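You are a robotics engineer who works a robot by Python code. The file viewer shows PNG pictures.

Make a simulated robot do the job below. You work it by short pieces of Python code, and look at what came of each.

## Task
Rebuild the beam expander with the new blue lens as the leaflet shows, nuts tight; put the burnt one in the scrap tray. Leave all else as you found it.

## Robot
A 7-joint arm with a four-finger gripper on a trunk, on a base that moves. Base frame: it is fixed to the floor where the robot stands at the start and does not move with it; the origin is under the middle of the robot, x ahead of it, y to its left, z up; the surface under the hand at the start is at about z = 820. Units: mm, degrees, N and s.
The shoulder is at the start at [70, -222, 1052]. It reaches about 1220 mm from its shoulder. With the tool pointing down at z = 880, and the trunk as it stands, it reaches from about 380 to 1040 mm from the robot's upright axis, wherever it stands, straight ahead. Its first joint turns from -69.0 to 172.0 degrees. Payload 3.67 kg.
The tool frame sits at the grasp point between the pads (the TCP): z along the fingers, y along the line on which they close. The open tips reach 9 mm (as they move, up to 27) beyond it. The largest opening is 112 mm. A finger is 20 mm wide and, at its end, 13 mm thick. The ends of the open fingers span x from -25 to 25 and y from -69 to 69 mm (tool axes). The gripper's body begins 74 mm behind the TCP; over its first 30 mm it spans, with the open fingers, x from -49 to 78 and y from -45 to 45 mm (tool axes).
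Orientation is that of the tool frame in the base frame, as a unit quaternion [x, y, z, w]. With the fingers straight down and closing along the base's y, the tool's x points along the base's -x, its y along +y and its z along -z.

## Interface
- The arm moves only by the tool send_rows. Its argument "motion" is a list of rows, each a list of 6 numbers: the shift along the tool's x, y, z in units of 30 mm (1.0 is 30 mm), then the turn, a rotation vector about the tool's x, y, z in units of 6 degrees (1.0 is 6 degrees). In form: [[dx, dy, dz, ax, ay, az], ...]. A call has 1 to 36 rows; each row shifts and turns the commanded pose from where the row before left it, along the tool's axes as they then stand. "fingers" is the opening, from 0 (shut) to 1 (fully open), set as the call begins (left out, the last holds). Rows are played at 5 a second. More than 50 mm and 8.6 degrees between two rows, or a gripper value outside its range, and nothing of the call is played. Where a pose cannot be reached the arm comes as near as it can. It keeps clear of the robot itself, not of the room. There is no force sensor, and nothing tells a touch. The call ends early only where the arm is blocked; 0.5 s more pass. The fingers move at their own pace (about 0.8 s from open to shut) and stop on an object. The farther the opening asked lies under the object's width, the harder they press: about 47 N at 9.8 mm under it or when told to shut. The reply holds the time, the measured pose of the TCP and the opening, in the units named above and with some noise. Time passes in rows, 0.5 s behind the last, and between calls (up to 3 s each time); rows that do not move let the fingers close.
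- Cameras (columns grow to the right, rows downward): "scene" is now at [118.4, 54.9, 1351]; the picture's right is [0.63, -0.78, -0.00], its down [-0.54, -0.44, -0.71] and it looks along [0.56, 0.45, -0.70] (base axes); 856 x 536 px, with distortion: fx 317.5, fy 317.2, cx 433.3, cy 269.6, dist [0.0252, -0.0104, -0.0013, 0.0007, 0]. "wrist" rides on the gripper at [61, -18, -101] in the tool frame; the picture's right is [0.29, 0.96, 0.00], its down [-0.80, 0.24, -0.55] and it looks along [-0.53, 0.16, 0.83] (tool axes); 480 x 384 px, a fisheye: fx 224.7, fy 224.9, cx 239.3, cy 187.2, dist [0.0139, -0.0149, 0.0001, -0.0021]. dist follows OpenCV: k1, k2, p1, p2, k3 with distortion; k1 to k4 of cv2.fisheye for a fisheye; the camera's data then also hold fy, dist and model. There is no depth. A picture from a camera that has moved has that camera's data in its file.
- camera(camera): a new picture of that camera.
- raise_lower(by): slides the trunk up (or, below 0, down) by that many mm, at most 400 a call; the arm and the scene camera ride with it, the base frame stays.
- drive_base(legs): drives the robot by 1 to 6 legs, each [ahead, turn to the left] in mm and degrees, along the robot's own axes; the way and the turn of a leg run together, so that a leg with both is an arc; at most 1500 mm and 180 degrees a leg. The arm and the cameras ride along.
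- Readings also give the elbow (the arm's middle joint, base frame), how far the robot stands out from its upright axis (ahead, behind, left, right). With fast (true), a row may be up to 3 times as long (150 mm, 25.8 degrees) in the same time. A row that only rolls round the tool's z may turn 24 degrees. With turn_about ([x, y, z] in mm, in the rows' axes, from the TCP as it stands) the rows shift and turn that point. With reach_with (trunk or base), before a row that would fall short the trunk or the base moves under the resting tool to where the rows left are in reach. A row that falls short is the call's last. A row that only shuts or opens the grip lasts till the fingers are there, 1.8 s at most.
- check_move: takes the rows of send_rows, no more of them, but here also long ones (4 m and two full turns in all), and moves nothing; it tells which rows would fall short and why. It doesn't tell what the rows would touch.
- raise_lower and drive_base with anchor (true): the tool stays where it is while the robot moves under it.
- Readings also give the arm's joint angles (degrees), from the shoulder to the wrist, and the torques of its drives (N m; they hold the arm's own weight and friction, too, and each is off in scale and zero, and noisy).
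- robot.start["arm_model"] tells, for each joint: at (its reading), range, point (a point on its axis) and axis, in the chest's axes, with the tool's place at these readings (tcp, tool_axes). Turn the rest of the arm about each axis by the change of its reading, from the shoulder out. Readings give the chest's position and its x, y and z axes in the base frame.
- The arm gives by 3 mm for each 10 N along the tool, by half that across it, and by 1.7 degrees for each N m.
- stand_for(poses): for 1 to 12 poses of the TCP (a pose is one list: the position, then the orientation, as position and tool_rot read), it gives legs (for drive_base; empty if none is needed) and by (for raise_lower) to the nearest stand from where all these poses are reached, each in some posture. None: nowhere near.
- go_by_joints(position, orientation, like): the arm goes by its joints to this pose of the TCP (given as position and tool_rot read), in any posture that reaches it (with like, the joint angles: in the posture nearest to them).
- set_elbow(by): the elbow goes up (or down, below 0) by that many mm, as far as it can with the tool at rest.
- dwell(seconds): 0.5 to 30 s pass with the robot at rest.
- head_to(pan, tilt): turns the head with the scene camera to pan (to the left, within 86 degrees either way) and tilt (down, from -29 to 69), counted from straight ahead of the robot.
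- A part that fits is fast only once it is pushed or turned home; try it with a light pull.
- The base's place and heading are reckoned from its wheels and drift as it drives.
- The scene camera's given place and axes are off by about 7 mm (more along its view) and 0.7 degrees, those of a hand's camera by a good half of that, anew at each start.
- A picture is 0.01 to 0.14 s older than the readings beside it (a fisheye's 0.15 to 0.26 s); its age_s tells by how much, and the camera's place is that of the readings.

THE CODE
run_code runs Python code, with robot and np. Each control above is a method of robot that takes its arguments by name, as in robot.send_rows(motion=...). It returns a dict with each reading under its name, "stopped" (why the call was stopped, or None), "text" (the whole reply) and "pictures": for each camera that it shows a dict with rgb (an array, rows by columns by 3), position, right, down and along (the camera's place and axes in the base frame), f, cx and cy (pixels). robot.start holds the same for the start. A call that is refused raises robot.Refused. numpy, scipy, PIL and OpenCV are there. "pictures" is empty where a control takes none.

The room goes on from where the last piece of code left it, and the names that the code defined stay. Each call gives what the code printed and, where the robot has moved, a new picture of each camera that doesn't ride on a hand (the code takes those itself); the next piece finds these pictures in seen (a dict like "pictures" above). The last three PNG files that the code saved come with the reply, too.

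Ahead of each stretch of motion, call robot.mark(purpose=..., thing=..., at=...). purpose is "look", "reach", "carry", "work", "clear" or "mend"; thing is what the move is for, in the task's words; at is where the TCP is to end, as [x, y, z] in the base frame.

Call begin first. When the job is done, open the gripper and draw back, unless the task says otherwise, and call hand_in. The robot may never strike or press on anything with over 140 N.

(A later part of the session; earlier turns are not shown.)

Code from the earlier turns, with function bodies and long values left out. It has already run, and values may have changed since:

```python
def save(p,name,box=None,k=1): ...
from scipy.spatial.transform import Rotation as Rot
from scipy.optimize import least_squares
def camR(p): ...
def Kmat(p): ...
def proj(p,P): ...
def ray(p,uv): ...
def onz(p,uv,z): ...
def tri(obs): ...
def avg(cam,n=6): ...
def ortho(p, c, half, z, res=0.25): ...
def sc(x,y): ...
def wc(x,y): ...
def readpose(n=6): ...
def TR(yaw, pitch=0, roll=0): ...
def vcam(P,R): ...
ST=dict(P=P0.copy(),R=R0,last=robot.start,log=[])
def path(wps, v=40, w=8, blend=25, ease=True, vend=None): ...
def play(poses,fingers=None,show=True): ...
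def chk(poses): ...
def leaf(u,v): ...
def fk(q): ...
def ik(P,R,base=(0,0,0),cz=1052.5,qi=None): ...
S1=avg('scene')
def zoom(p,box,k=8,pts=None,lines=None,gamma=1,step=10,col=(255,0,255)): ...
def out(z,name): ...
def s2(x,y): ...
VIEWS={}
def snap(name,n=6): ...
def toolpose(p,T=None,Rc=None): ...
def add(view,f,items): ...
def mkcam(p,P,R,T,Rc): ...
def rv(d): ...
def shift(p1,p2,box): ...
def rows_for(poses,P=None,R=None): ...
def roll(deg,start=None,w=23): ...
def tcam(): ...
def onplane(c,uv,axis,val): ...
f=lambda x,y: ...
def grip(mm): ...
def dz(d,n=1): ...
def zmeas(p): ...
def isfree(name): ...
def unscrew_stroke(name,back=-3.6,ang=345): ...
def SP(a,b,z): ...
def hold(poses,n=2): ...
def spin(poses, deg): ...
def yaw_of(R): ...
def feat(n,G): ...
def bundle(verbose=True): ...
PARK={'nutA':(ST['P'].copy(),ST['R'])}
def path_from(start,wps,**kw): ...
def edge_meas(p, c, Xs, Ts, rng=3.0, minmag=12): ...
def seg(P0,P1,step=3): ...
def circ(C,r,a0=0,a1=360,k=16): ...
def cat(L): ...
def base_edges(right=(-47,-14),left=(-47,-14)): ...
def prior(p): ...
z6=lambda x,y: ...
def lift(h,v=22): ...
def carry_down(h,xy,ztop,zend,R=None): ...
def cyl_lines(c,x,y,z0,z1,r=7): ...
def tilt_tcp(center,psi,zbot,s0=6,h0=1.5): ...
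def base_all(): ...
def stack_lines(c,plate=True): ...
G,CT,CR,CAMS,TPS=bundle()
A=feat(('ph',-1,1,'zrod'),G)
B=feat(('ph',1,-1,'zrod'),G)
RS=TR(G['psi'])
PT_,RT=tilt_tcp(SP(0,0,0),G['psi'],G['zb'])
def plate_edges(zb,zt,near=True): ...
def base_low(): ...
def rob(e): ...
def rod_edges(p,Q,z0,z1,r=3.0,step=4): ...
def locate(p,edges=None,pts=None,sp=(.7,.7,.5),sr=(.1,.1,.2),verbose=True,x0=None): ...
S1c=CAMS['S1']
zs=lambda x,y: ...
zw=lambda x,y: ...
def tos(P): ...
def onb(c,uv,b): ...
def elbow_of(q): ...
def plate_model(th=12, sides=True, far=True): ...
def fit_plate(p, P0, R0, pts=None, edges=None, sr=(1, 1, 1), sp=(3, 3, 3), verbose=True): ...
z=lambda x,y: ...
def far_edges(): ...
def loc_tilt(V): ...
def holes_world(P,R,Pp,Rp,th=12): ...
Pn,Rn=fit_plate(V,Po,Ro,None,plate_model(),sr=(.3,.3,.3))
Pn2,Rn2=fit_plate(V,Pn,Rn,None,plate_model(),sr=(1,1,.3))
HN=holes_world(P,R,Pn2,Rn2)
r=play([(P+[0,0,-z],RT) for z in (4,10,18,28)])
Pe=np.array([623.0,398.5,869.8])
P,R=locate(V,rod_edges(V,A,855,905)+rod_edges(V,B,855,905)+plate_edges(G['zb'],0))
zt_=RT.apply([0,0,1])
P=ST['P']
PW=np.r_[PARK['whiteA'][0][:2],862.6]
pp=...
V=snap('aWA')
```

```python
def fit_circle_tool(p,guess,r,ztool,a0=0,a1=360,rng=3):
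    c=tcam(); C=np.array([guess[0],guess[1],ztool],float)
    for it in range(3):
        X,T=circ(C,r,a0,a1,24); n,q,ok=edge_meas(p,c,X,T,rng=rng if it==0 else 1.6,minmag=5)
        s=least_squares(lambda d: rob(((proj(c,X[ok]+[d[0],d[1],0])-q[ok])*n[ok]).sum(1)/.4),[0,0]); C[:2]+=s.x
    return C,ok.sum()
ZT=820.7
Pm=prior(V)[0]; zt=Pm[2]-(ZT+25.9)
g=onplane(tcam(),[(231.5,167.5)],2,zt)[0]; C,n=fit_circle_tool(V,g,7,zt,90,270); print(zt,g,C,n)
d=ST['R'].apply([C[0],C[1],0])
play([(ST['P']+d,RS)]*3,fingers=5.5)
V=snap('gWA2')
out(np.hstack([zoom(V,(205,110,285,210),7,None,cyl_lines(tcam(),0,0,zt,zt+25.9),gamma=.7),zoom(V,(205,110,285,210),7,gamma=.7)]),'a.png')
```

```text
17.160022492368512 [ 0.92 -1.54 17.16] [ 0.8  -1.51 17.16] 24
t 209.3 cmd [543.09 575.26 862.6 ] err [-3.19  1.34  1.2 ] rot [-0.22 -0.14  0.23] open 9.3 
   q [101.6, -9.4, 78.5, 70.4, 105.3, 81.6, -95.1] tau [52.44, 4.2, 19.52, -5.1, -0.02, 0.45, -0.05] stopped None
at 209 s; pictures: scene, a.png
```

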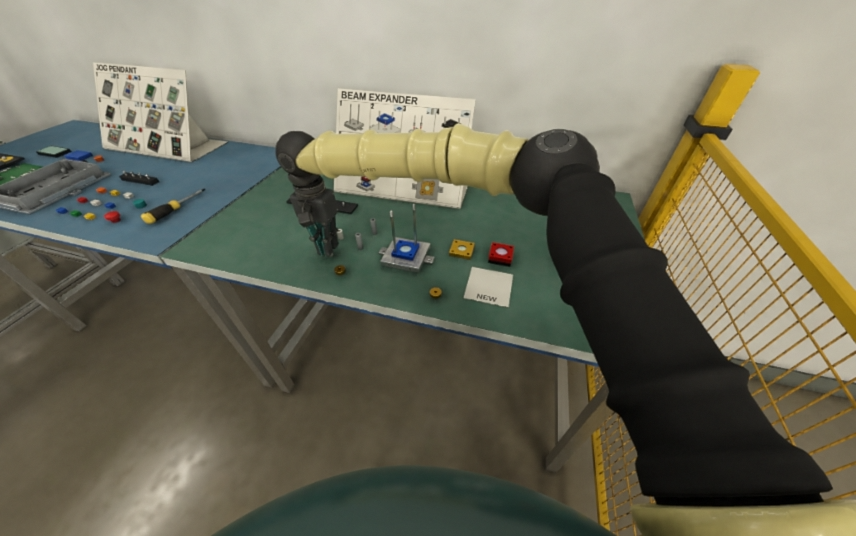

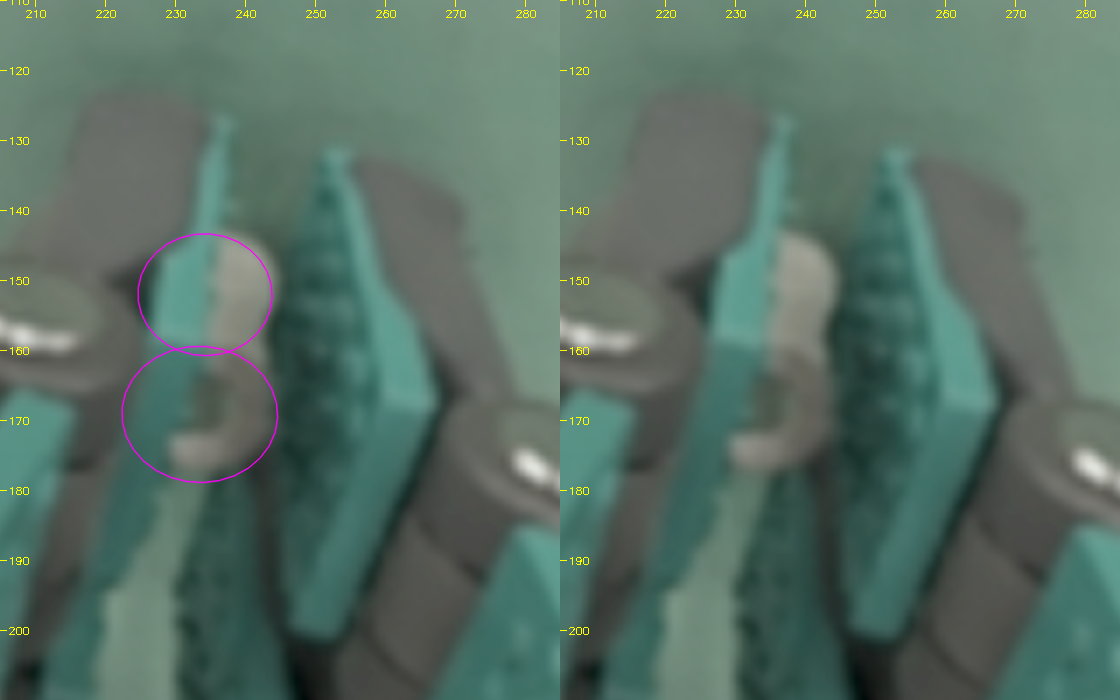

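```python
def spacer_in_hand(p,zg,L):
    c=tcam(); z=zg
    for it in range(3):
        X,T=circ([0,0,z],7,115,185,12); n,q,ok=edge_meas(p,c,X,T,rng=3 if it==0 else 1.8,minmag=3)
        s=least_squares(lambda d: rob(((proj(c,X[ok]+[0,0,d[0]])-q[ok])*n[ok]).sum(1)/.4),[0.]); z+=s.x[0]
    C,n2=fit_circle_tool(p,[0,0],7,z+L,8,88,rng=2); return z,C,ok.sum(),n2
for k in ('gWA2','pWA','pWB'): print(k,spacer_in_hand(VIEWS[k],20,25.9))
for k in ('pGA','pGB'): print(k,spacer_in_hand(VIEWS[k],2,45))
def top_edges(short=False):
    h=G['hb']; z=G['zb']; e=-25 if short else -14
    return [seg(SP(-h,-h+3,z),SP(-h,h-3,z)),seg(SP(-47,-h,z),SP(e,-h,z),2),seg(SP(-47,h,z),SP(e,h,z),2)]
for k,Q,zb_ in (('lWB',B,47),('gGB',B,25),('gGA',A,25),('gWB',B,35),('gWA',A,35),('v4',A,20),('uB4',B,20)):
    P,R=locate(VIEWS[k],top_edges(k[0]=='g'),verbose=False); print(k,P+R.apply([0,0,zb_])-Q,P[2]-prior(VIEWS[k])[0][2])
```

```text
gWA2 (np.float64(19.95522329859096), array([-0.45,  0.6 , 45.86]), np.int64(12), np.int64(24))
pWA (np.float64(20.849542965510683), array([-0.57,  0.51, 46.75]), np.int64(12), np.int64(24))
pWB (np.float64(20.77663895438464), array([-0.56,  0.55, 46.68]), np.int64(12), np.int64(24))
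pGA (np.float64(1.2947639262869368), array([-0.24,  0.5 , 46.29]), np.int64(11), np.int64(24))
pGB (np.float64(1.2127600964155134), array([ 0.3 ,  0.32, 46.21]), np.int64(12), np.int64(24))
lWB [  0.08   0.04 -36.61] 0.4386666086218156
gGB [  0.64  -0.15 -47.2 ] 0.022869200408536017
gGA [ -0.33  -0.15 -47.94] 0.35991269829708017
gWB [   0.32   -0.3  -107.19] 0.5916436646357397
gWA [   0.13   -0.17 -107.42] 0.8296916514163968
v4 [-0.16  0.3  -3.23] 0.07289378496045629
uB4 [-1.    1.77  4.43] 0.14300689150843482
at 209 s; pictures: none, as the robot has not moved
```

```python
OFF=np.array([-1.7,1.2,1.3])
def to_hover(Q,zb,first=8,over=22,R=None):
    R=RS if R is None else R
    H=np.r_[Q[:2],A[2]+zb+4]-OFF; P=ST['P']
    pp=[(P+[0,0,first],ST['R'])]
    pp+=path_from(pp[-1],[(np.r_[P[:2],H[2]+over-8],None),(H+[0,0,over+6],R),(H+[0,0,7],R)],v=38,blend=35)+[(H+[0,0,2.5],R),(H,R)]
    return hold(pp,2)
def where(name,Q,tip,extra=[]):
    V=snap(name); P,R=locate(V,top_edges()+extra); e=P+R.apply(tip)-Q; print('foot - rod end',e); return V,e
robot.mark(purpose='carry',thing='white spacer',at=[605,417,894])
pp=to_hover(A,46); print(np.array([tos(p) for p,_ in pp])[::2]); play(pp)
V,e=where('hiWA',A,[0,0,46],rod_edges(VIEWS['lWB'],A,852,915)[:0]); print(spacer_in_hand(V,20,25.9))
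out(zoom(V,(150,50,300,200),6,np.vstack([V['epts'],proj(V['cam'],[A,B])]),stack_lines(V['cam'])[1:],gamma=.8),'a.png')
```

```text
[[ -46.1   188.44  870.6 ]
 [ -46.1   188.44  920.9 ]
 [ -46.1   188.44  987.97]
 [ -41.84  162.13 1030.46]
 [ -31.22   96.69 1036.4 ]
 [ -20.52   30.71 1041.83]
 [ -18.52   18.38 1021.85]
 [ -18.52   18.38 1014.85]
 [ -18.52   18.38 1014.85]]
t 212.8 cmd [ 607.18  415.35 1014.85] err [-2.18  2.25 -0.45] rot [-0.22 -0.14  0.23] open 8.7 
   q [110.3, 9.6, 84.6, 86.1, 109.9, 89.7, -97.1] tau [51.39, 3.09, 21.23, -7.17, 0.08, 0.42, -0.09] stopped None
pose [ 606.05  417.57 1015.67] vs cmd [-1.13  2.22  0.82] [-0.25 -0.21  0.22] d [ 1.37  0.06  0.54 -0.01 -0.08 -0.01] edges 63 0.2 pts []
foot - rod end [0.74 0.82 3.52]
(np.float64(19.265189916542223), array([-0.41,  0.59, 45.17]), np.int64(11), np.int64(20))
at 213 s; pictures: scene, a.png
```

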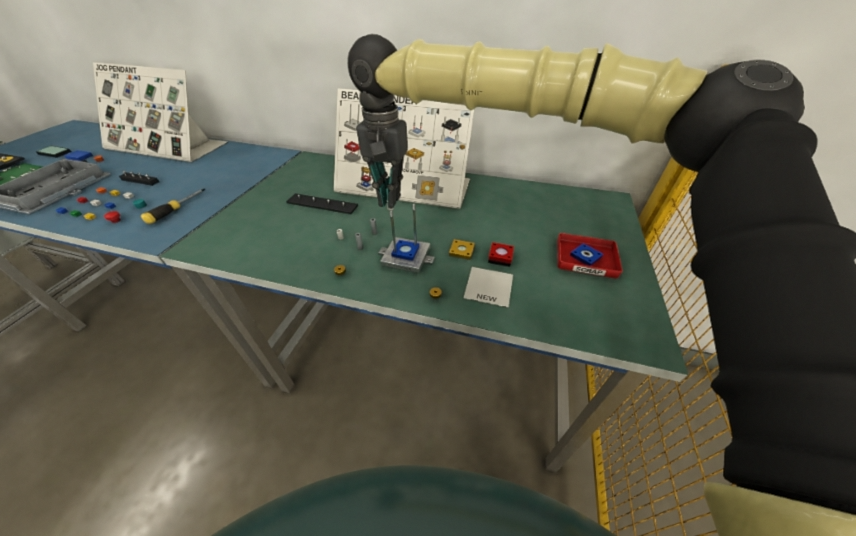

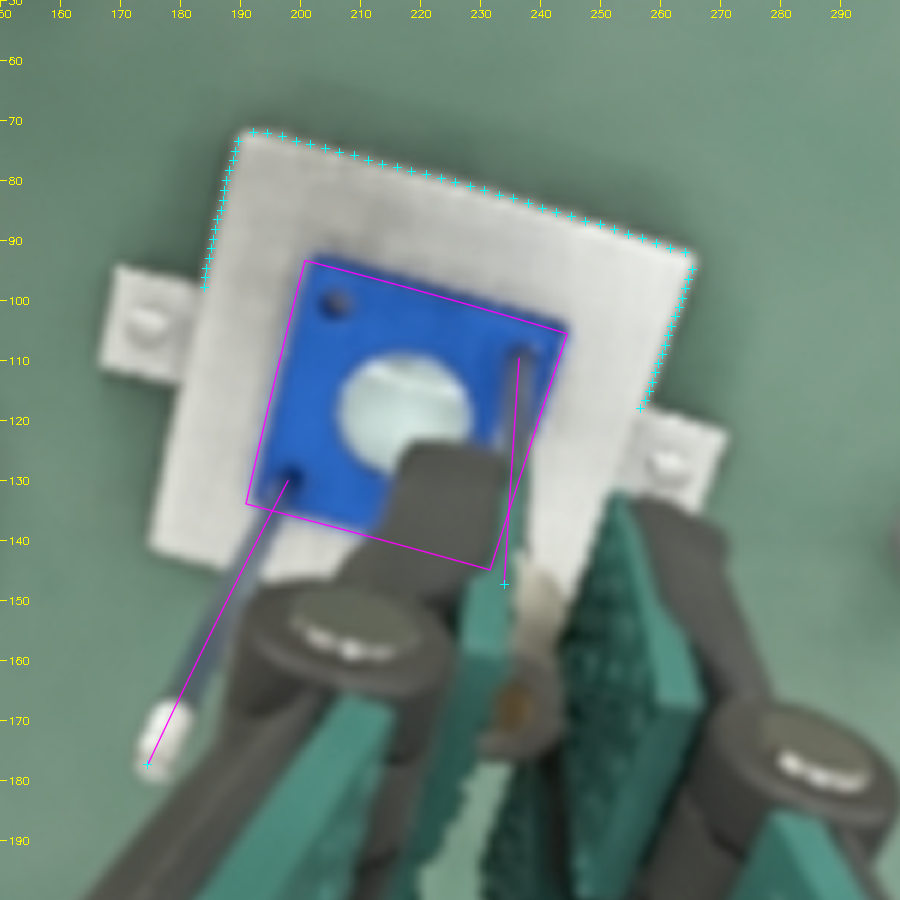

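```python
ex=rod_edges(V,B,955,965,step=1.5)+rod_edges(V,B,900,950,step=5)
P,R=locate(V,top_edges()+ex); e=P+R.apply([0,0,45.5])-A; print(e)
def nudge_in(e,depth=3.5,gain=1.0):
    P=ST['P']-[e[0]*gain,e[1]*gain,0]; D=e[2]+depth
    zs=[min(1.2,D/4),e[2]-0.5,e[2]+depth*.4,D]
    return play(hold([(P+[0,0,-z],ST['R']) for z in zs],1))
nudge_in(e)
V=snap('iWA'); P,R=locate(V,top_edges()+rod_edges(V,B,955,965,step=1.5)); zt,C,_,_=spacer_in_hand(V,19.5,25.9); print(zt,C); print(P+R.apply([0,0,zt+25.9])-A)
out(zoom(V,(150,110,290,200),7,np.vstack([V['epts']]),None,gamma=.8),'a.png')
```

```text
pose [ 606.07  417.23 1015.68] vs cmd [-1.1   1.89  0.83] [-0.2  -0.21  0.09] d [ 1.4  -0.28  0.55  0.05 -0.09 -0.14] edges 90 0.36 pts []
[0.77 0.53 4.03]
t 213.9 cmd [ 606.41  414.82 1007.31] err [-0.31  0.08  0.39] rot [-0.1  -0.13  0.23] open 8.7 
   q [109.9, 9.8, 84.3, 86.7, 109.6, 89.2, -96.9] tau [51.19, 4.17, 21.36, -6.62, -0.07, 0.43, -0.09] stopped None
pose [ 605.78  416.27 1008.95] vs cmd [-0.63  1.45  1.64] [-0.13 -0.16  0.18] d [ 0.36  0.62  0.61  0.07 -0.02 -0.05] edges 75 0.37 pts []
19.236507987333432 [-0.48  0.61 45.14]
[ 0.43 -0.38 -2.33]
at 214 s; pictures: scene, a.png
```

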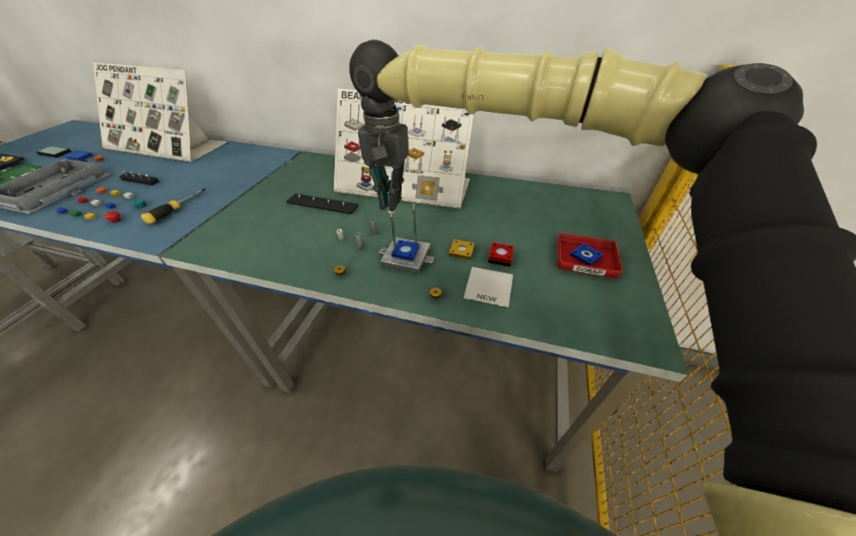

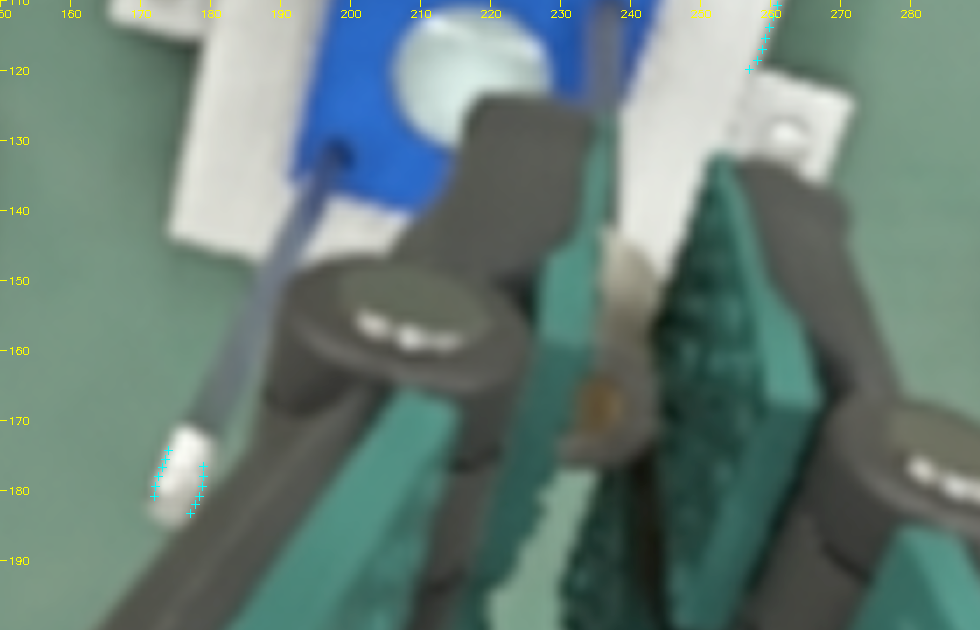

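```python
def deeper(name,zt0,L,d=6):
    r=play([(ST['P']+[0,0,-z],ST['R']) for z in (d*.3,d*.65,d,d)])
    V=snap(name); P,R=locate(V,top_edges()); zt,C,_,_=spacer_in_hand(V,zt0,L); ez=P[2]-ST['P'][2]
    print('top in hand',zt,'ez',ez,'depth',A[2]-(P[2]-zt-L)); return ez<3 and abs(zt-zt0)<1.2
ok=deeper('i2WA',19.3,25.9); assert ok
Pe=np.array([606.7,415.7,892.4])
pp=path([(Pe+[0,0,6],RS)],v=20)+[(Pe+[0,0,2],RS),(Pe,RS)]
play(pp)
grip(28)
V=snap('sWA'); save(V,'w.png',(120,40,360,280),4)
```

```text
t 214.8 cmd [ 606.41  414.82 1001.31] err [-1.51  0.68  0.99] rot [-0.22 -0.14  0.23] open 8.7 
   q [109.7, 9.7, 84.0, 86.8, 109.3, 88.9, -96.7] tau [51.64, 2.8, 21.39, -6.28, 0.15, 0.3, -0.15] stopped None
pose [ 605.18  416.78 1003.59] vs cmd [-1.23  1.96  2.27] [-0.17 -0.15  0.24] d [ 0.36  0.6   0.53  0.03 -0.02 -0.02] edges 63 0.22 pts []
top in hand 19.26301486554064 ez 2.273355406391147 depth 7.723281805440365
t 217.1 cmd [606.7 415.7 892.4] err [-1.3  1.4  0.7] rot [-0.44 -0.16  0.12] open 8.7 
   q [104.1, 9.7, 79.4, 89.6, 104.0, 82.4, -94.9] tau [51.0, -0.1, 21.99, -4.74, 0.17, -0.46, -0.07] stopped None
t 217.9 grip err [-1.   1.4  0.5] open 28.4 tau [52.63, 2.38, 21.67, -5.08, 0.12, 0.34, -0.21] None
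at 218 s; pictures: scene, w.png
```

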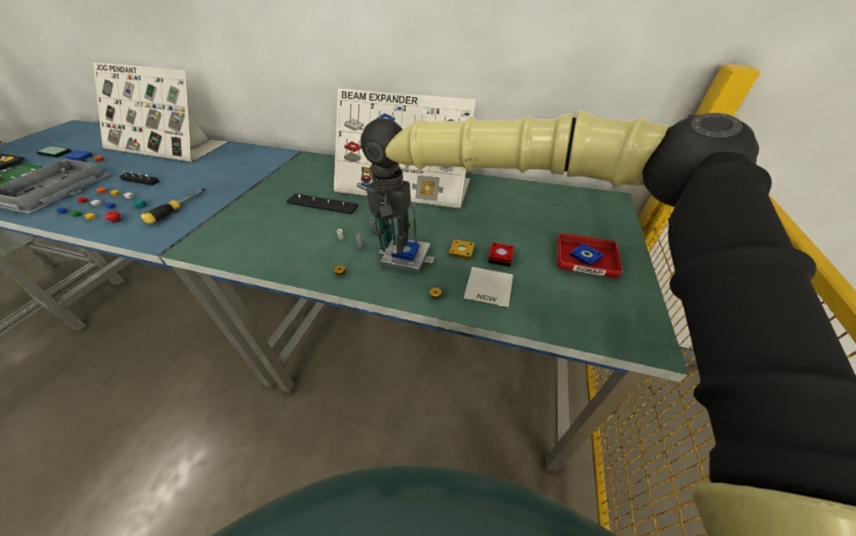

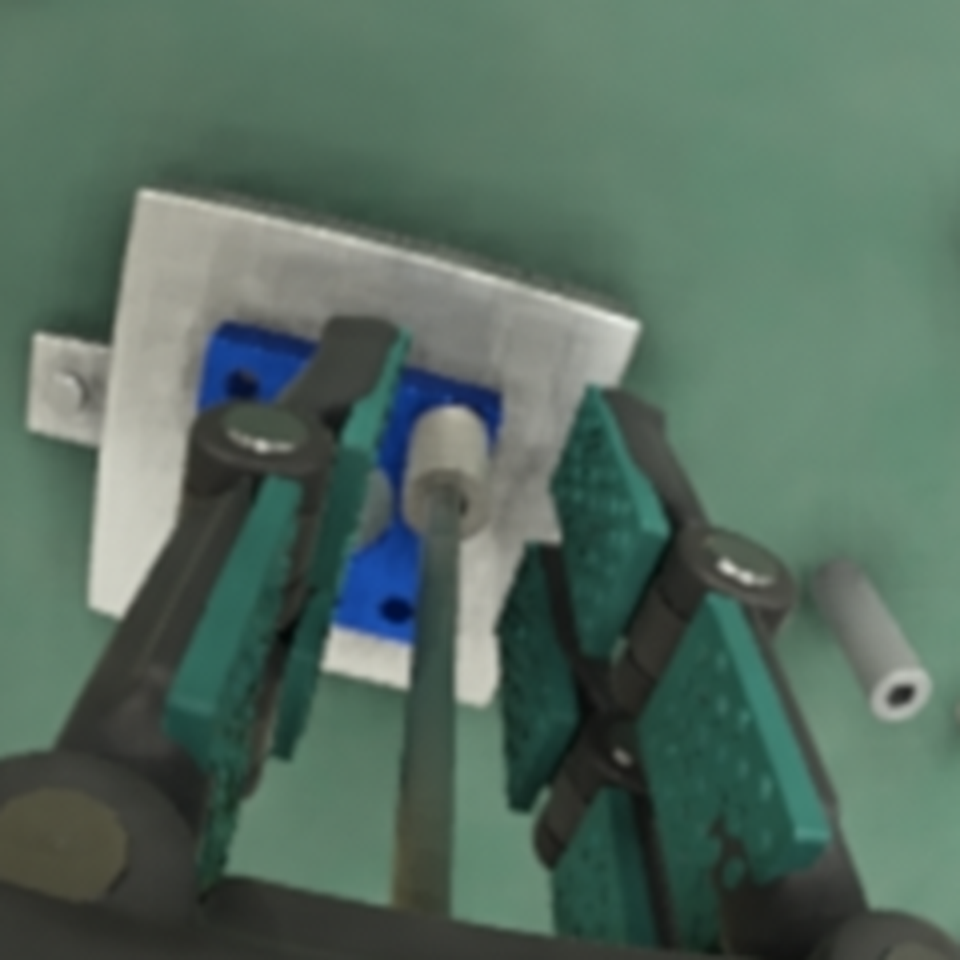

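```python
def fetch(xy,z,fingers,zup=1004):
    P=ST['P']; Q=np.r_[xy[:2],z]
    pp=lift(max(zup-16-P[2],10),34)
    pp+=path_from(pp[-1],[(np.r_[P[:2],zup+14],None),(np.r_[Q[:2],zup-10],RS),(Q+[0,0,9],RS)],v=40,blend=50)+[(Q+[0,0,2.5],RS),(Q,RS)]
    return pp
def centre_close(name,ztop,opening,r=7,guess=(0,0)):
    V=snap(name); zt=prior(V)[0][2]-ztop
    C,n=fit_circle_tool(V,guess,r,zt,90,270,rng=4.5); print('top',C,n)
    out(zoom(V,(195,120,285,220),6,None,[proj(tcam(),circ(C,r,0,359.9,40)[0])],gamma=.7),'a.png')
    return C
robot.mark(purpose='clear',thing='white spacer',at=[605,417,1005])
pp=fetch(PARK['whiteB'][0]+[0,-0.8,0],862.6,28); print(np.array([tos(p) for p,_ in pp]))
robot.mark(purpose='reach',thing='white spacer',at=[609,598,864])
play(hold(pp,1))
C=centre_close('aWB',ZT+25.9-1.5,5.5)
```

```text
[[ -18.91   18.83  902.39]
 [ -18.91   18.83  930.93]
 [ -18.91   18.83  959.46]
 [ -18.91   18.83  988.  ]
 [ -18.88   18.94 1005.49]
 [ -13.47   40.81 1014.99]
 [  -5.07   74.71 1010.35]
 [   3.32  108.61 1005.72]
 [  11.71  142.51 1001.08]
 [  18.93  171.65  992.14]
 [  23.2   188.91  972.48]
 [  24.52  194.24  942.06]
 [  24.52  194.24  906.83]
 [  24.52  194.24  882.17]
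 [  24.52  194.24  871.6 ]
 [  24.52  194.24  865.1 ]
 [  24.52  194.24  862.6 ]]
t 221.7 cmd [610.73 596.37 862.6 ] err [-1.33  1.23  0.9 ] rot [-0.01  0.11  0.12] open 28.4 
   q [99.3, -11.9, 78.8, 57.9, 104.8, 83.9, -104.5] tau [55.07, 3.78, 18.63, -5.19, 0.01, 0.32, -0.12] stopped None
top [ 1.07  0.27 18.91] 24
at 222 s; pictures: scene, a.png
```

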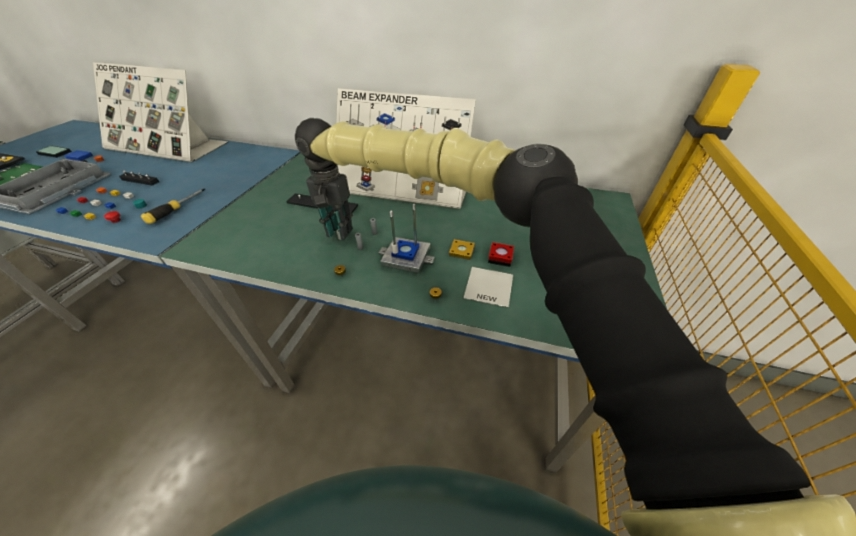

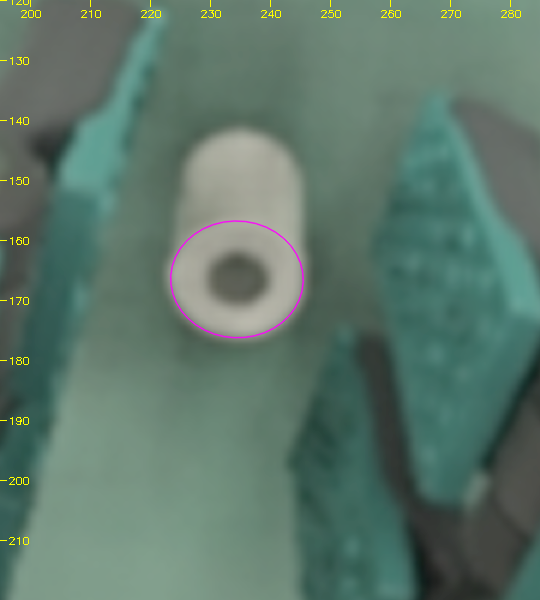

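```python
d=ST['R'].apply([C[0]*.8,C[1],0])
r=play([(ST['P']+d,RS)]*3,fingers=5.5); assert 7<r['opening']<11
robot.mark(purpose='carry',thing='white spacer',at=[653,386,894])
play(to_hover(B,45.5))
V=snap('hiWB'); zt,C,_,_=spacer_in_hand(V,19.5,25.9); print(zt,C)
P,R=locate(V,top_edges()+rod_edges(V,A,955,965,step=1.5)+rod_edges(V,A,890,950,step=5)); e=P+R.apply([C[0]+.5,C[1]-.55,zt+25.9])-B; print(e)
out(zoom(V,(190,30,340,190),6,np.vstack([V['epts'],proj(V['cam'],[A,B])]),stack_lines(V['cam'])[1:],gamma=.8),'a.png')
```

```text
t 222.7 cmd [609.83 596.44 862.6 ] err [-0.73  1.56  2.9 ] rot [-0.01  0.11  0.12] open 8.8 
   q [99.4, -11.9, 78.9, 57.9, 104.9, 83.9, -104.4] tau [54.05, 3.91, 19.0, -5.71, 0.05, 0.44, -0.11] stopped None
t 226.4 cmd [ 654.76  385.18 1014.35] err [-0.16  0.82  1.85] rot [-0.01  0.11  0.12] open 8.8 
   q [109.4, 13.1, 84.5, 84.8, 108.9, 90.7, -101.7] tau [53.21, 2.35, 21.21, -6.75, 0.08, 0.36, -0.06] stopped None
20.163042936034106 [-0.77  0.48 46.06]
pose [ 653.4   386.63 1016.93] vs cmd [-1.37  1.45  2.58] [-0.01  0.02  0.14] d [-0.09  0.89  0.06  0.06 -0.04 -0.03] edges 91 0.18 pts []
[0.6  0.24 4.72]
at 226 s; pictures: scene, a.png
```

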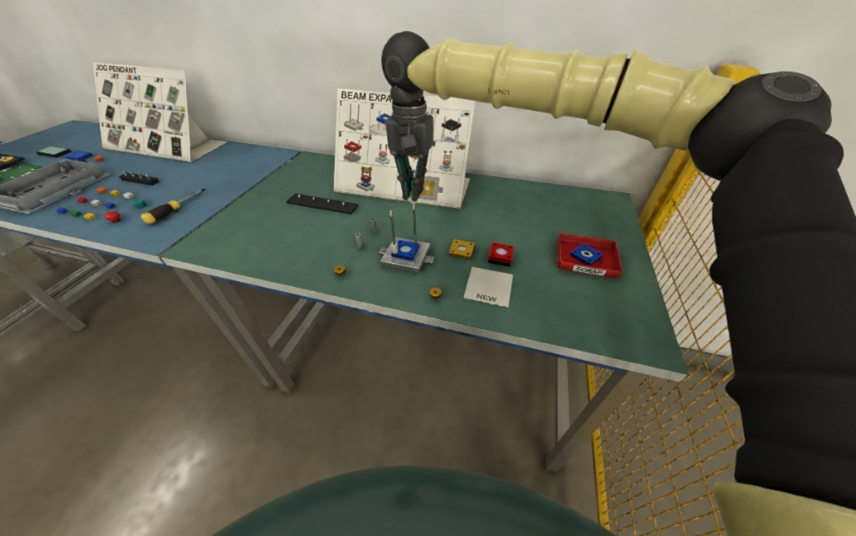

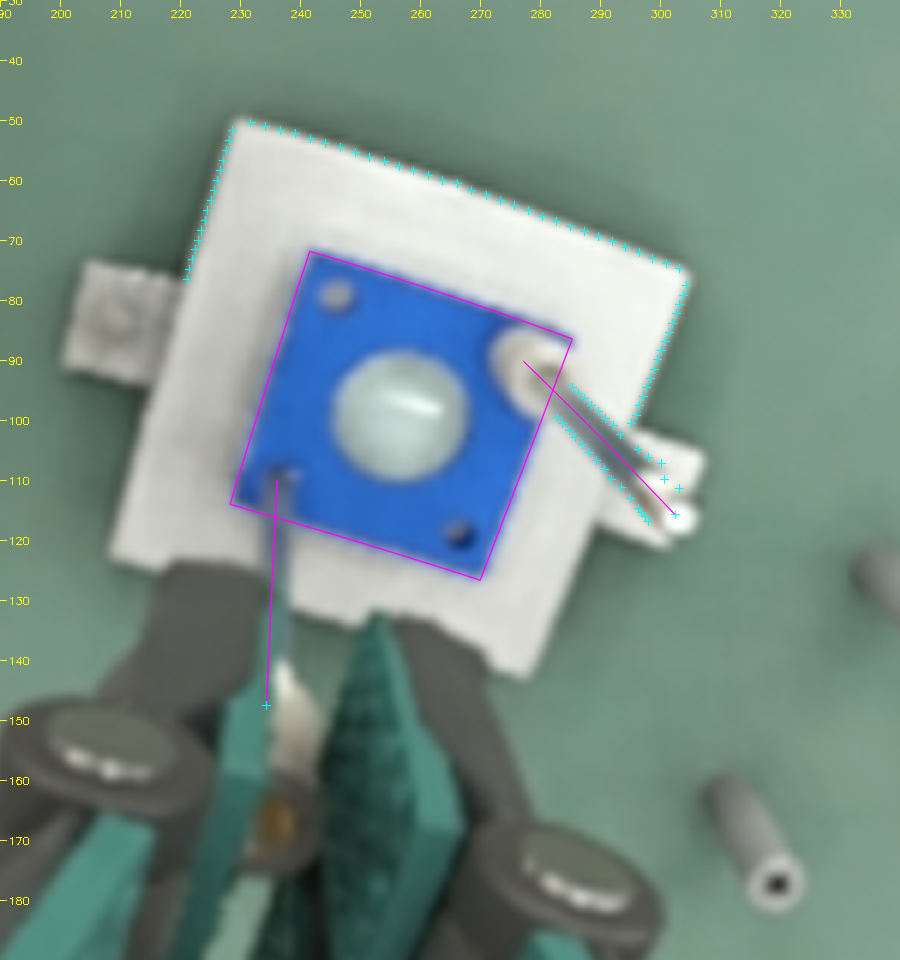

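```python
e[:2]=[0.45,0.05]
nudge_in(e,4.5)
def entered(name,zt0,L):
    V=snap(name); P,R=locate(V,top_edges()); zt,C,_,_=spacer_in_hand(V,zt0,L); ez=P[2]-ST['P'][2]; dep=A[2]-(P[2]-zt-L)
    print('top in hand',zt,C,'ez',ez,'depth',dep); return dep>2.8 and abs(zt-zt0)<1.2
ok=entered('iWB',zt,25.9); assert ok
Pe=np.array([654.5,385.1,892.3])
pp=path([(Pe+[0,0,6],RS)],v=20); pp=[(ST['P']-[0,0,4],RS)]+pp+[(Pe+[0,0,2],RS),(Pe,RS)]
play(pp)
grip(28)
V=snap('sWB'); save(V,'w.png',(150,40,390,280),4)
```

```text
t 227.5 cmd [ 654.31  385.13 1005.13] err [-1.51  0.77  1.07] rot [-0.01  0.11  0.12] open 8.8 
   q [108.9, 13.3, 84.1, 85.4, 108.5, 90.1, -101.5] tau [53.17, 3.04, 21.43, -6.28, 0.07, 0.5, -0.09] stopped None
pose [ 653.42  386.37 1007.89] vs cmd [-0.89  1.24  2.77] [0.02 0.11 0.09] d [ 0.23  0.33  0.59  0.04  0.01 -0.03] edges 63 0.21 pts []
top in hand 20.135001462814035 [-0.69  0.38 46.04] ez 2.767313257703563 depth 4.287095933214687
t 230.0 cmd [654.5 385.1 892.3] err [-1.2  0.   2.7] rot [-0.01  0.11  0.12] open 8.8 
   q [103.2, 13.6, 79.7, 88.5, 103.2, 83.3, -99.6] tau [53.69, 1.8, 21.78, -4.63, 0.05, 0.5, -0.14] stopped None
t 230.6 grip err [-2.2  1.3  1.6] open 27.9 tau [53.39, 0.9, 21.78, -5.47, 0.03, 0.46, -0.13] None
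at 231 s; pictures: scene, w.png
```

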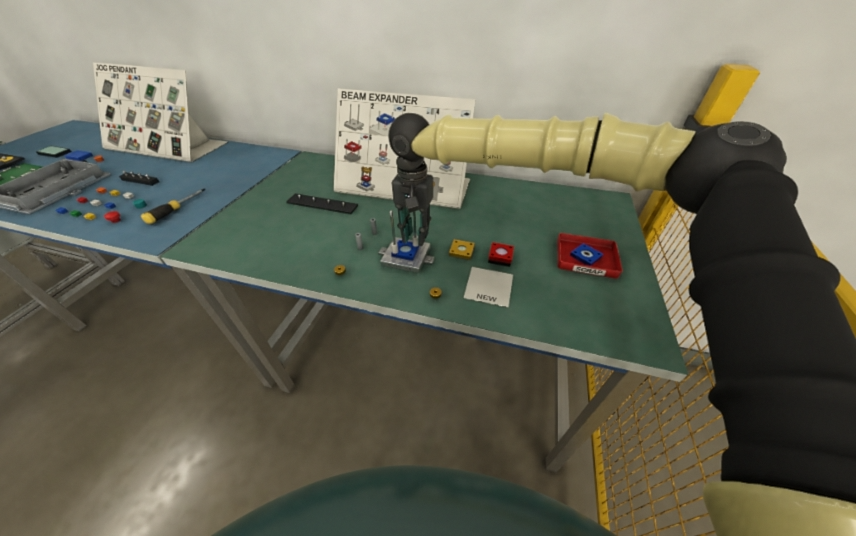

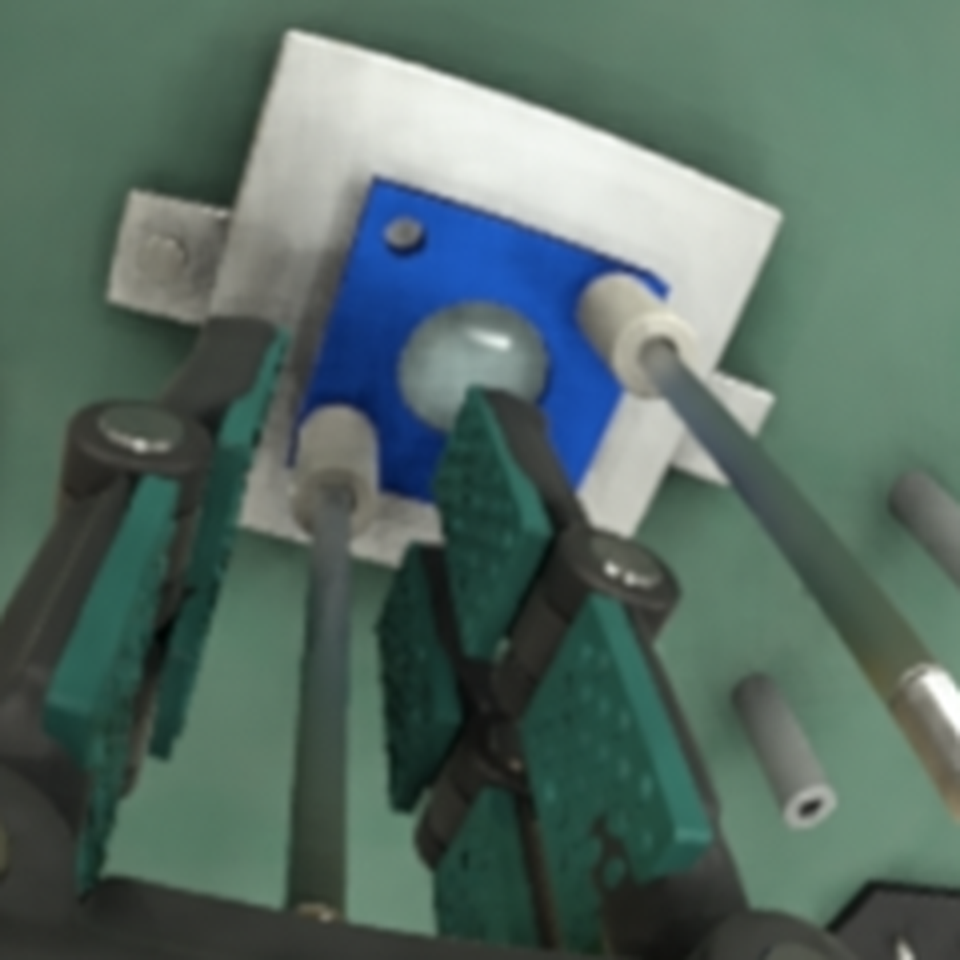

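```python
out(zoom(VIEWS['tOld'],(0,170,130,260),7),'a.png')
S=avg('scene'); out(zoom(S1,(660,60,856,360),3.5,step=20),'b.png'); print(ST['last']['elbow'],tos(ST['last']['elbow']))
Sq=seen['scene']; out(zoom(S,(640,50,856,360),3.5,step=20),'c.png')
```

```text
[644.4, -91.8, 1162.6] [ -93.07 -484.64 1162.6 ]
at 231 s; pictures: a.png, b.png, c.png
```

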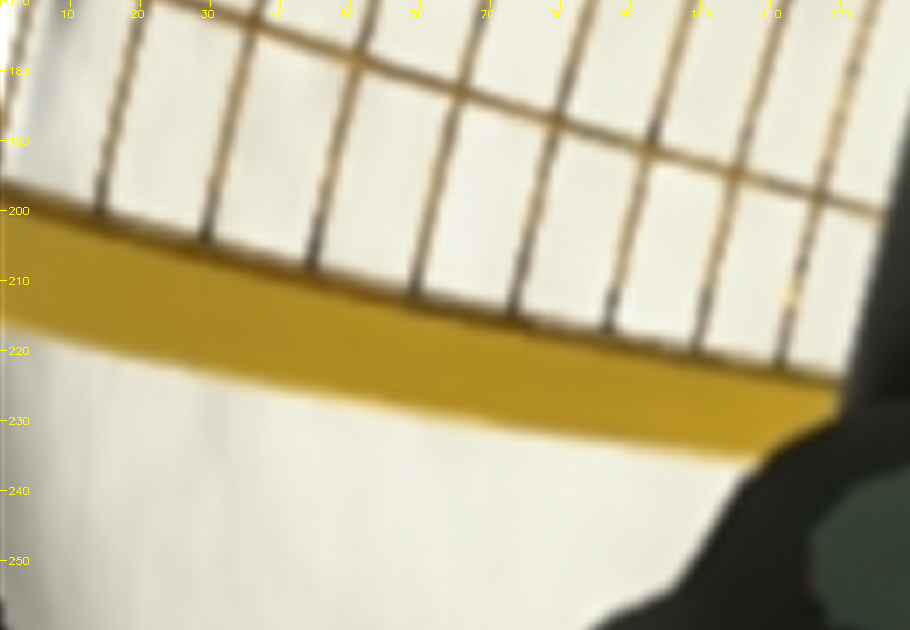

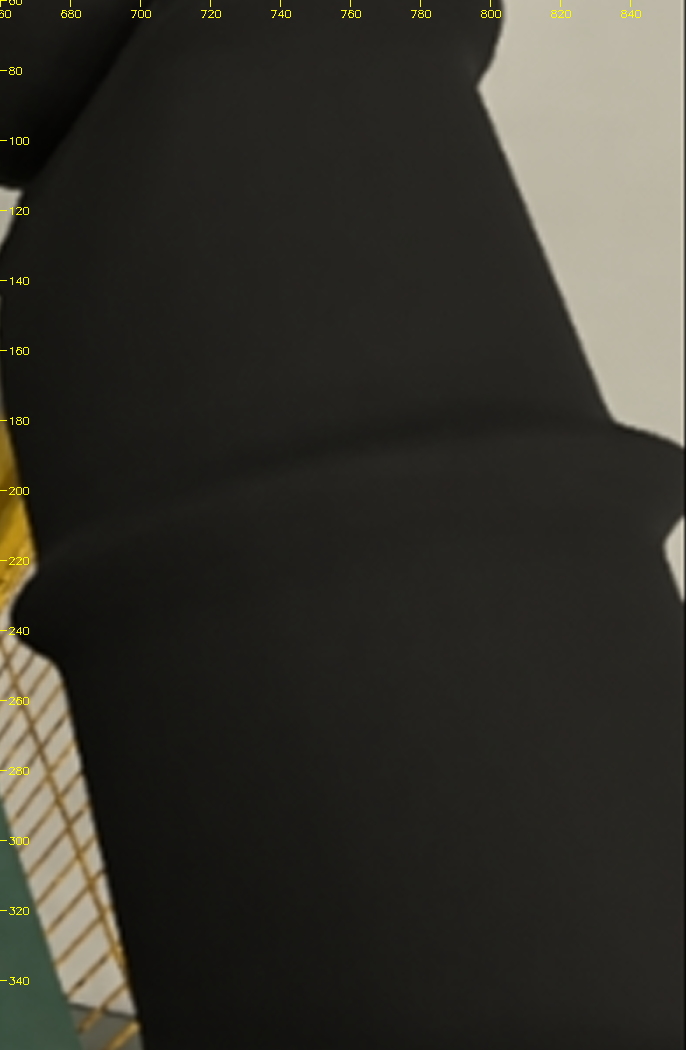

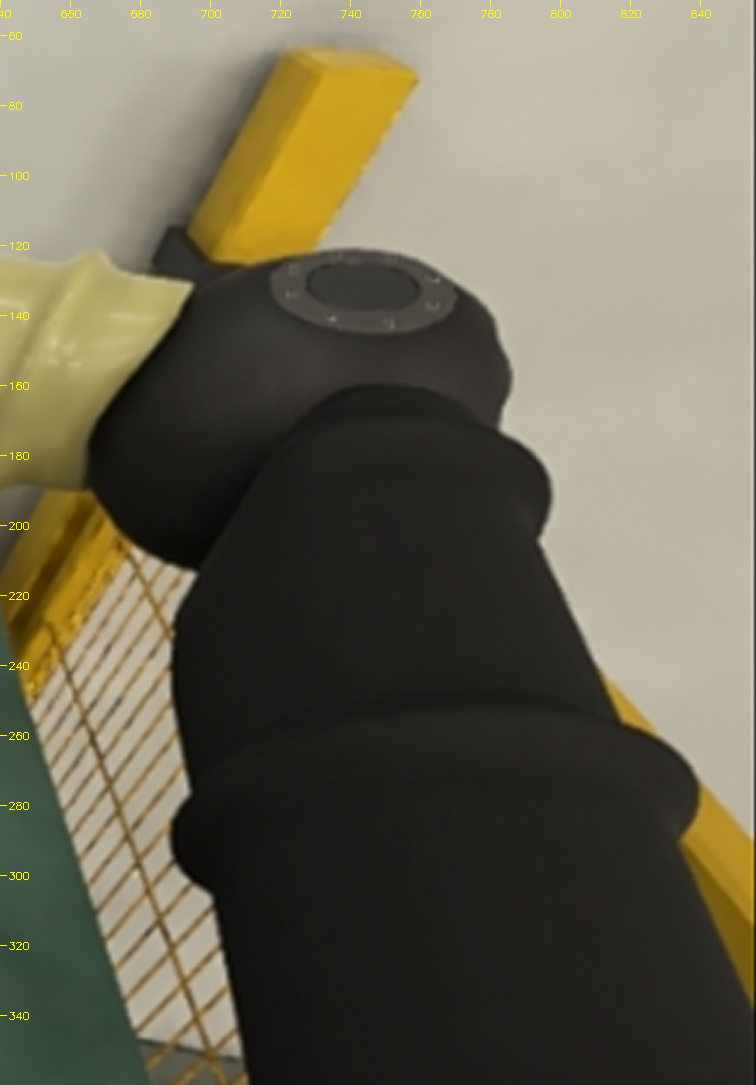

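```python
c=mkcam(VIEWS['tOld'],*prior(VIEWS['tOld']),CT,CR)
Sc=mkcam(S,S['position']+(S1c['position']-S1['position']),Rot.identity(),np.zeros(3),camR(S1c)@camR(S1).T@camR(S))
for b_ in (-660,-680,-700,-720):
    print(b_,onb(c,[(0,216),(50,227.5),(105,236)],b_)[:,[0,2]].round().tolist(),onb(Sc,[(836,292),(855,315)],b_)[:,[0,2]].round().tolist())
```

```text
-660 [[26.0, 1042.0], [111.0, 1042.0], [216.0, 1042.0]] [[-161.0, 1047.0], [-201.0, 1047.0]]
-680 [[28.0, 1046.0], [118.0, 1047.0], [229.0, 1047.0]] [[-142.0, 1032.0], [-184.0, 1032.0]]
-700 [[30.0, 1051.0], [125.0, 1051.0], [243.0, 1051.0]] [[-124.0, 1018.0], [-167.0, 1018.0]]
-720 [[32.0, 1055.0], [132.0, 1056.0], [256.0, 1055.0]] [[-105.0, 1003.0], [-149.0, 1003.0]]
at 231 s; pictures: none, as the robot has not moved
```

```python
robot.mark(purpose='clear',thing='white spacer',at=[653,386,1012])
play(path([(np.r_[ST['P'][:2],1012],RS)],v=40))
robot.mark(purpose='reach',thing='black plate and red lens',at=[737,187,847])
r=robot.set_elbow(by=110); print(r['elbow'],r['position'],r['joint angles'],r['stopped']); ST['last']=r
Q=np.r_[PARK['red'][0][:2],845.6]
pp=path([(np.r_[Q[:2],995],RS),(Q+[0,0,45],RS)],v=40,blend=70)
r=play(hold(pp,1),fingers=72); print(tos(r['elbow']))
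V=snap('hR2')
RPv=RS.inv()*Rot.from_euler('z',G['psi'],degrees=True)
g0=np.array([0,0,prior(V)[0][2]-(ZT+23.4)])
def plate_model2(th,far=True):
    g,w=20.0,G['w']; L=[circ([a_*g,b_*g,0],3.3,k=12) for a_ in(-1,1) for b_ in(-1,1)]
    if th: L.append(seg([-w,-w+3,-th],[-w,w-3,-th],2))
    if far: L.append(seg([w,-w+3,0],[w,w-8,0],2))
    return L
Pp,Rp=fit_plate(V,g0,RPv,None,plate_model2(23.4),sr=(.2,.2,.5),sp=(3,3,.7))
out(zoom(V,(180,80,300,200),7,V['ppts']),'a.png')
```

```text
t 232.1 cmd [ 654.5  385.1 1012. ] err [-2.2  2.5  1.4] rot [-0.01  0.11  0.12] open 27.9 
   q [109.7, 13.1, 83.8, 85.0, 109.3, 90.1, -101.7] tau [52.44, 2.29, 20.75, -7.04, 0.06, 0.36, -0.13] stopped None
[569.6, -78.2, 1332.7] [652.1, 387.1, 1013.6] [124.6, 8.8, 62.9, 85.0, 127.3, 75.6, -109.5] None
t 236.2 cmd [739.35 185.36 890.6 ] err [-1.45  0.84  1.9 ] rot [-0.14  0.22  0.12] open 72.1 
   q [121.8, 27.8, 53.3, 99.3, 116.5, 67.6, -115.5] tau [47.21, -2.43, 20.57, -8.47, -0.19, 0.67, -0.02] stopped None
[-163.26 -625.5  1284.2 ]
plate in hand [-1.29  0.23 50.25] x [ 1.29  0.23 -1.97 -0.    0.04 -0.21] edges 94 0.24 pts []
at 236 s; pictures: scene, a.png
```

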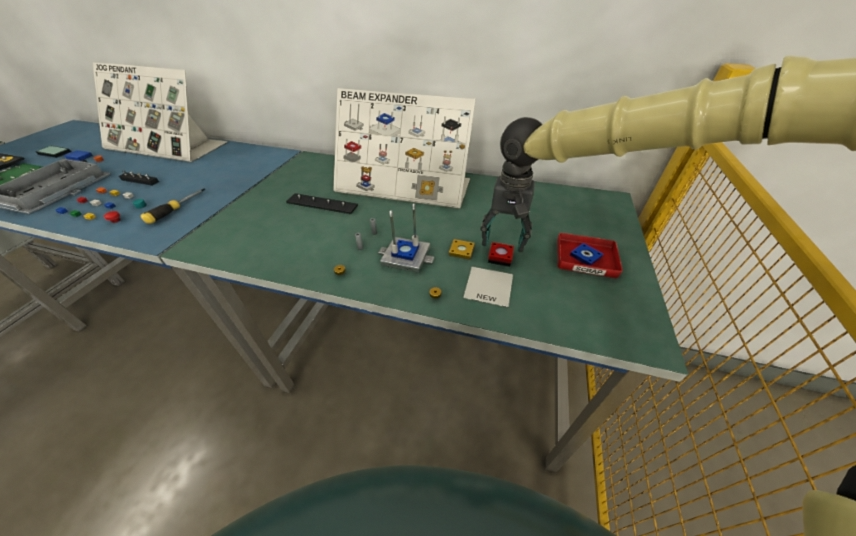

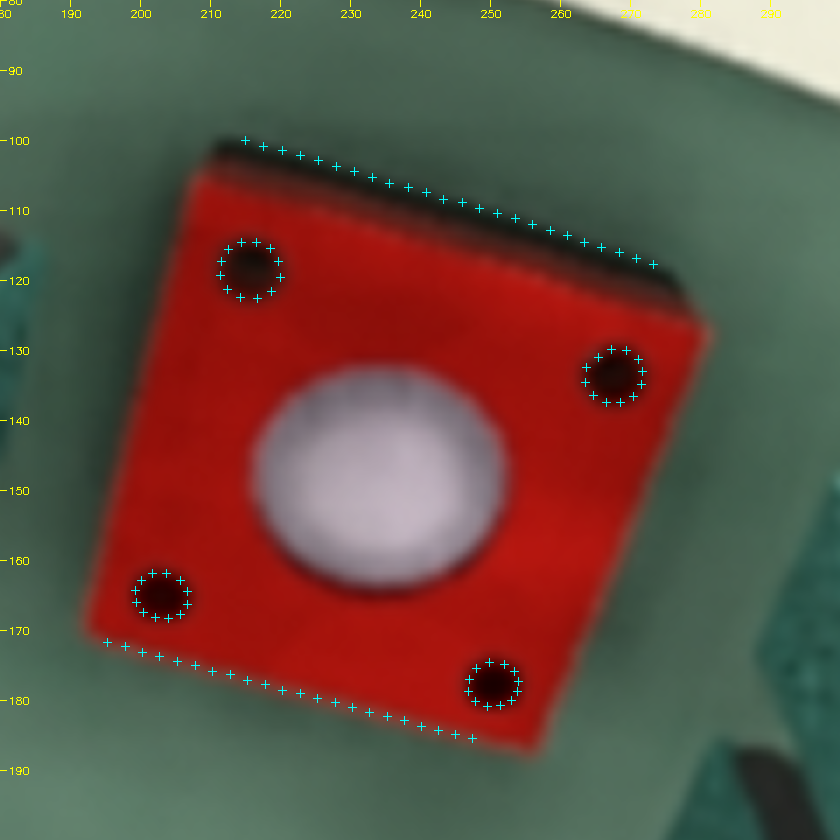

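```python
Pr,Rr=fit_plate(VIEWS['pR'],np.array([-.7,0,4.]),RPv,None,plate_model2(23.4),sr=(.3,.3,.5))
Pl,Rl=locate(VIEWS['lR'],top_edges()+rod_edges(VIEWS['lR'],A,880,900))
HR=holes_world(Pl,Rl,Pr,Rr,23.4); print('ref holes - rods',HR[0]-A,HR[1]-B)
d=ST['R'].apply(Pp-Pr); print(d)
play(path([(ST['P']+d+[0,0,0.3],RS)],v=22))
r=grip(0); assert 54<r['opening']<58
V=snap('gR2'); Pp,Rp=fit_plate(V,Pr,Rr,None,plate_model2(23.4),sr=(.3,.3,.5))
robot.mark(purpose='carry',thing='black plate and red lens',at=[629,401,900])
Q=SP(0,0,0)-np.r_[RS.apply(Pp)[:2],0]
play(to_hover(Q,Pp[2]+23.4))
V=snap('hiR'); Pp,Rp=fit_plate(V,Pr,Rr,None,plate_model2(23.4),sr=(.3,.3,.5))
P,R=locate(V,top_edges()+rod_edges(V,A,880,925)); HN=holes_world(P,R,Pp,Rp,23.4); print('holes - rods',HN[0]-A,HN[1]-B)
out(zoom(V,(160,50,320,240),5.5,np.vstack([V['epts'],V['ppts']]),stack_lines(V['cam'])[2:],gamma=.8),'a.png')
```

```text
plate in hand [-0.67 -0.22  2.63] x [-0.03 -0.22  1.37  0.21 -0.15 -0.15] edges 94 0.23 pts []
pose [629.31 402.12 969.52] vs cmd [-0.87  1.58  1.22] [-0.43  0.13 -0.22] d [ 0.87  0.93  0.24  0.04 -0.04  0.01] edges 71 0.19 pts []
ref holes - rods [  0.71   0.68 -22.7 ] [  0.74   0.3  -22.62]
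[  0.51   0.58 -47.61]
t 237.7 cmd [739.86 185.94 843.29] err [-2.06  1.96  1.11] rot [-0.01  0.11  0.12] open 72.1 
   q [118.8, 27.2, 52.0, 99.6, 113.8, 64.3, -114.3] tau [49.4, -3.4, 19.15, -8.2, 0.08, 0.33, -0.06] stopped None
t 238.7 grip err [-3.36  1.76  4.61] open 55.9 tau [48.87, -2.42, 19.17, -8.92, -0.06, 0.53, -0.13] None
plate in hand [-0.37 -0.12  2.97] x [-0.3   0.1  -0.33 -0.05  0.03  0.03] edges 94 0.16 pts []
t 242.6 cmd [630.58 400.3  995.21] err [-1.28  1.1   2.29] rot [-0.13  0.1   0.  ] open 55.9 
   q [124.2, 7.1, 63.2, 86.4, 126.9, 74.1, -106.8] tau [50.28, 6.68, 18.85, -12.4, 0.08, 0.45, -0.15] stopped None
plate in hand [-0.55 -0.06  3.36] x [-0.12  0.16 -0.72 -0.07  0.01  0.08] edges 89 0.18 pts []
pose [628.85 402.38 997.29] vs cmd [-1.73  2.09  2.08] [-0.15  0.07  0.06] d [ 0.5   0.39  0.3  -0.01 -0.05  0.02] edges 80 0.25 pts []
holes - rods [0.05 1.05 4.38] [0.23 0.92 4.4 ]
at 243 s; pictures: scene, a.png
```

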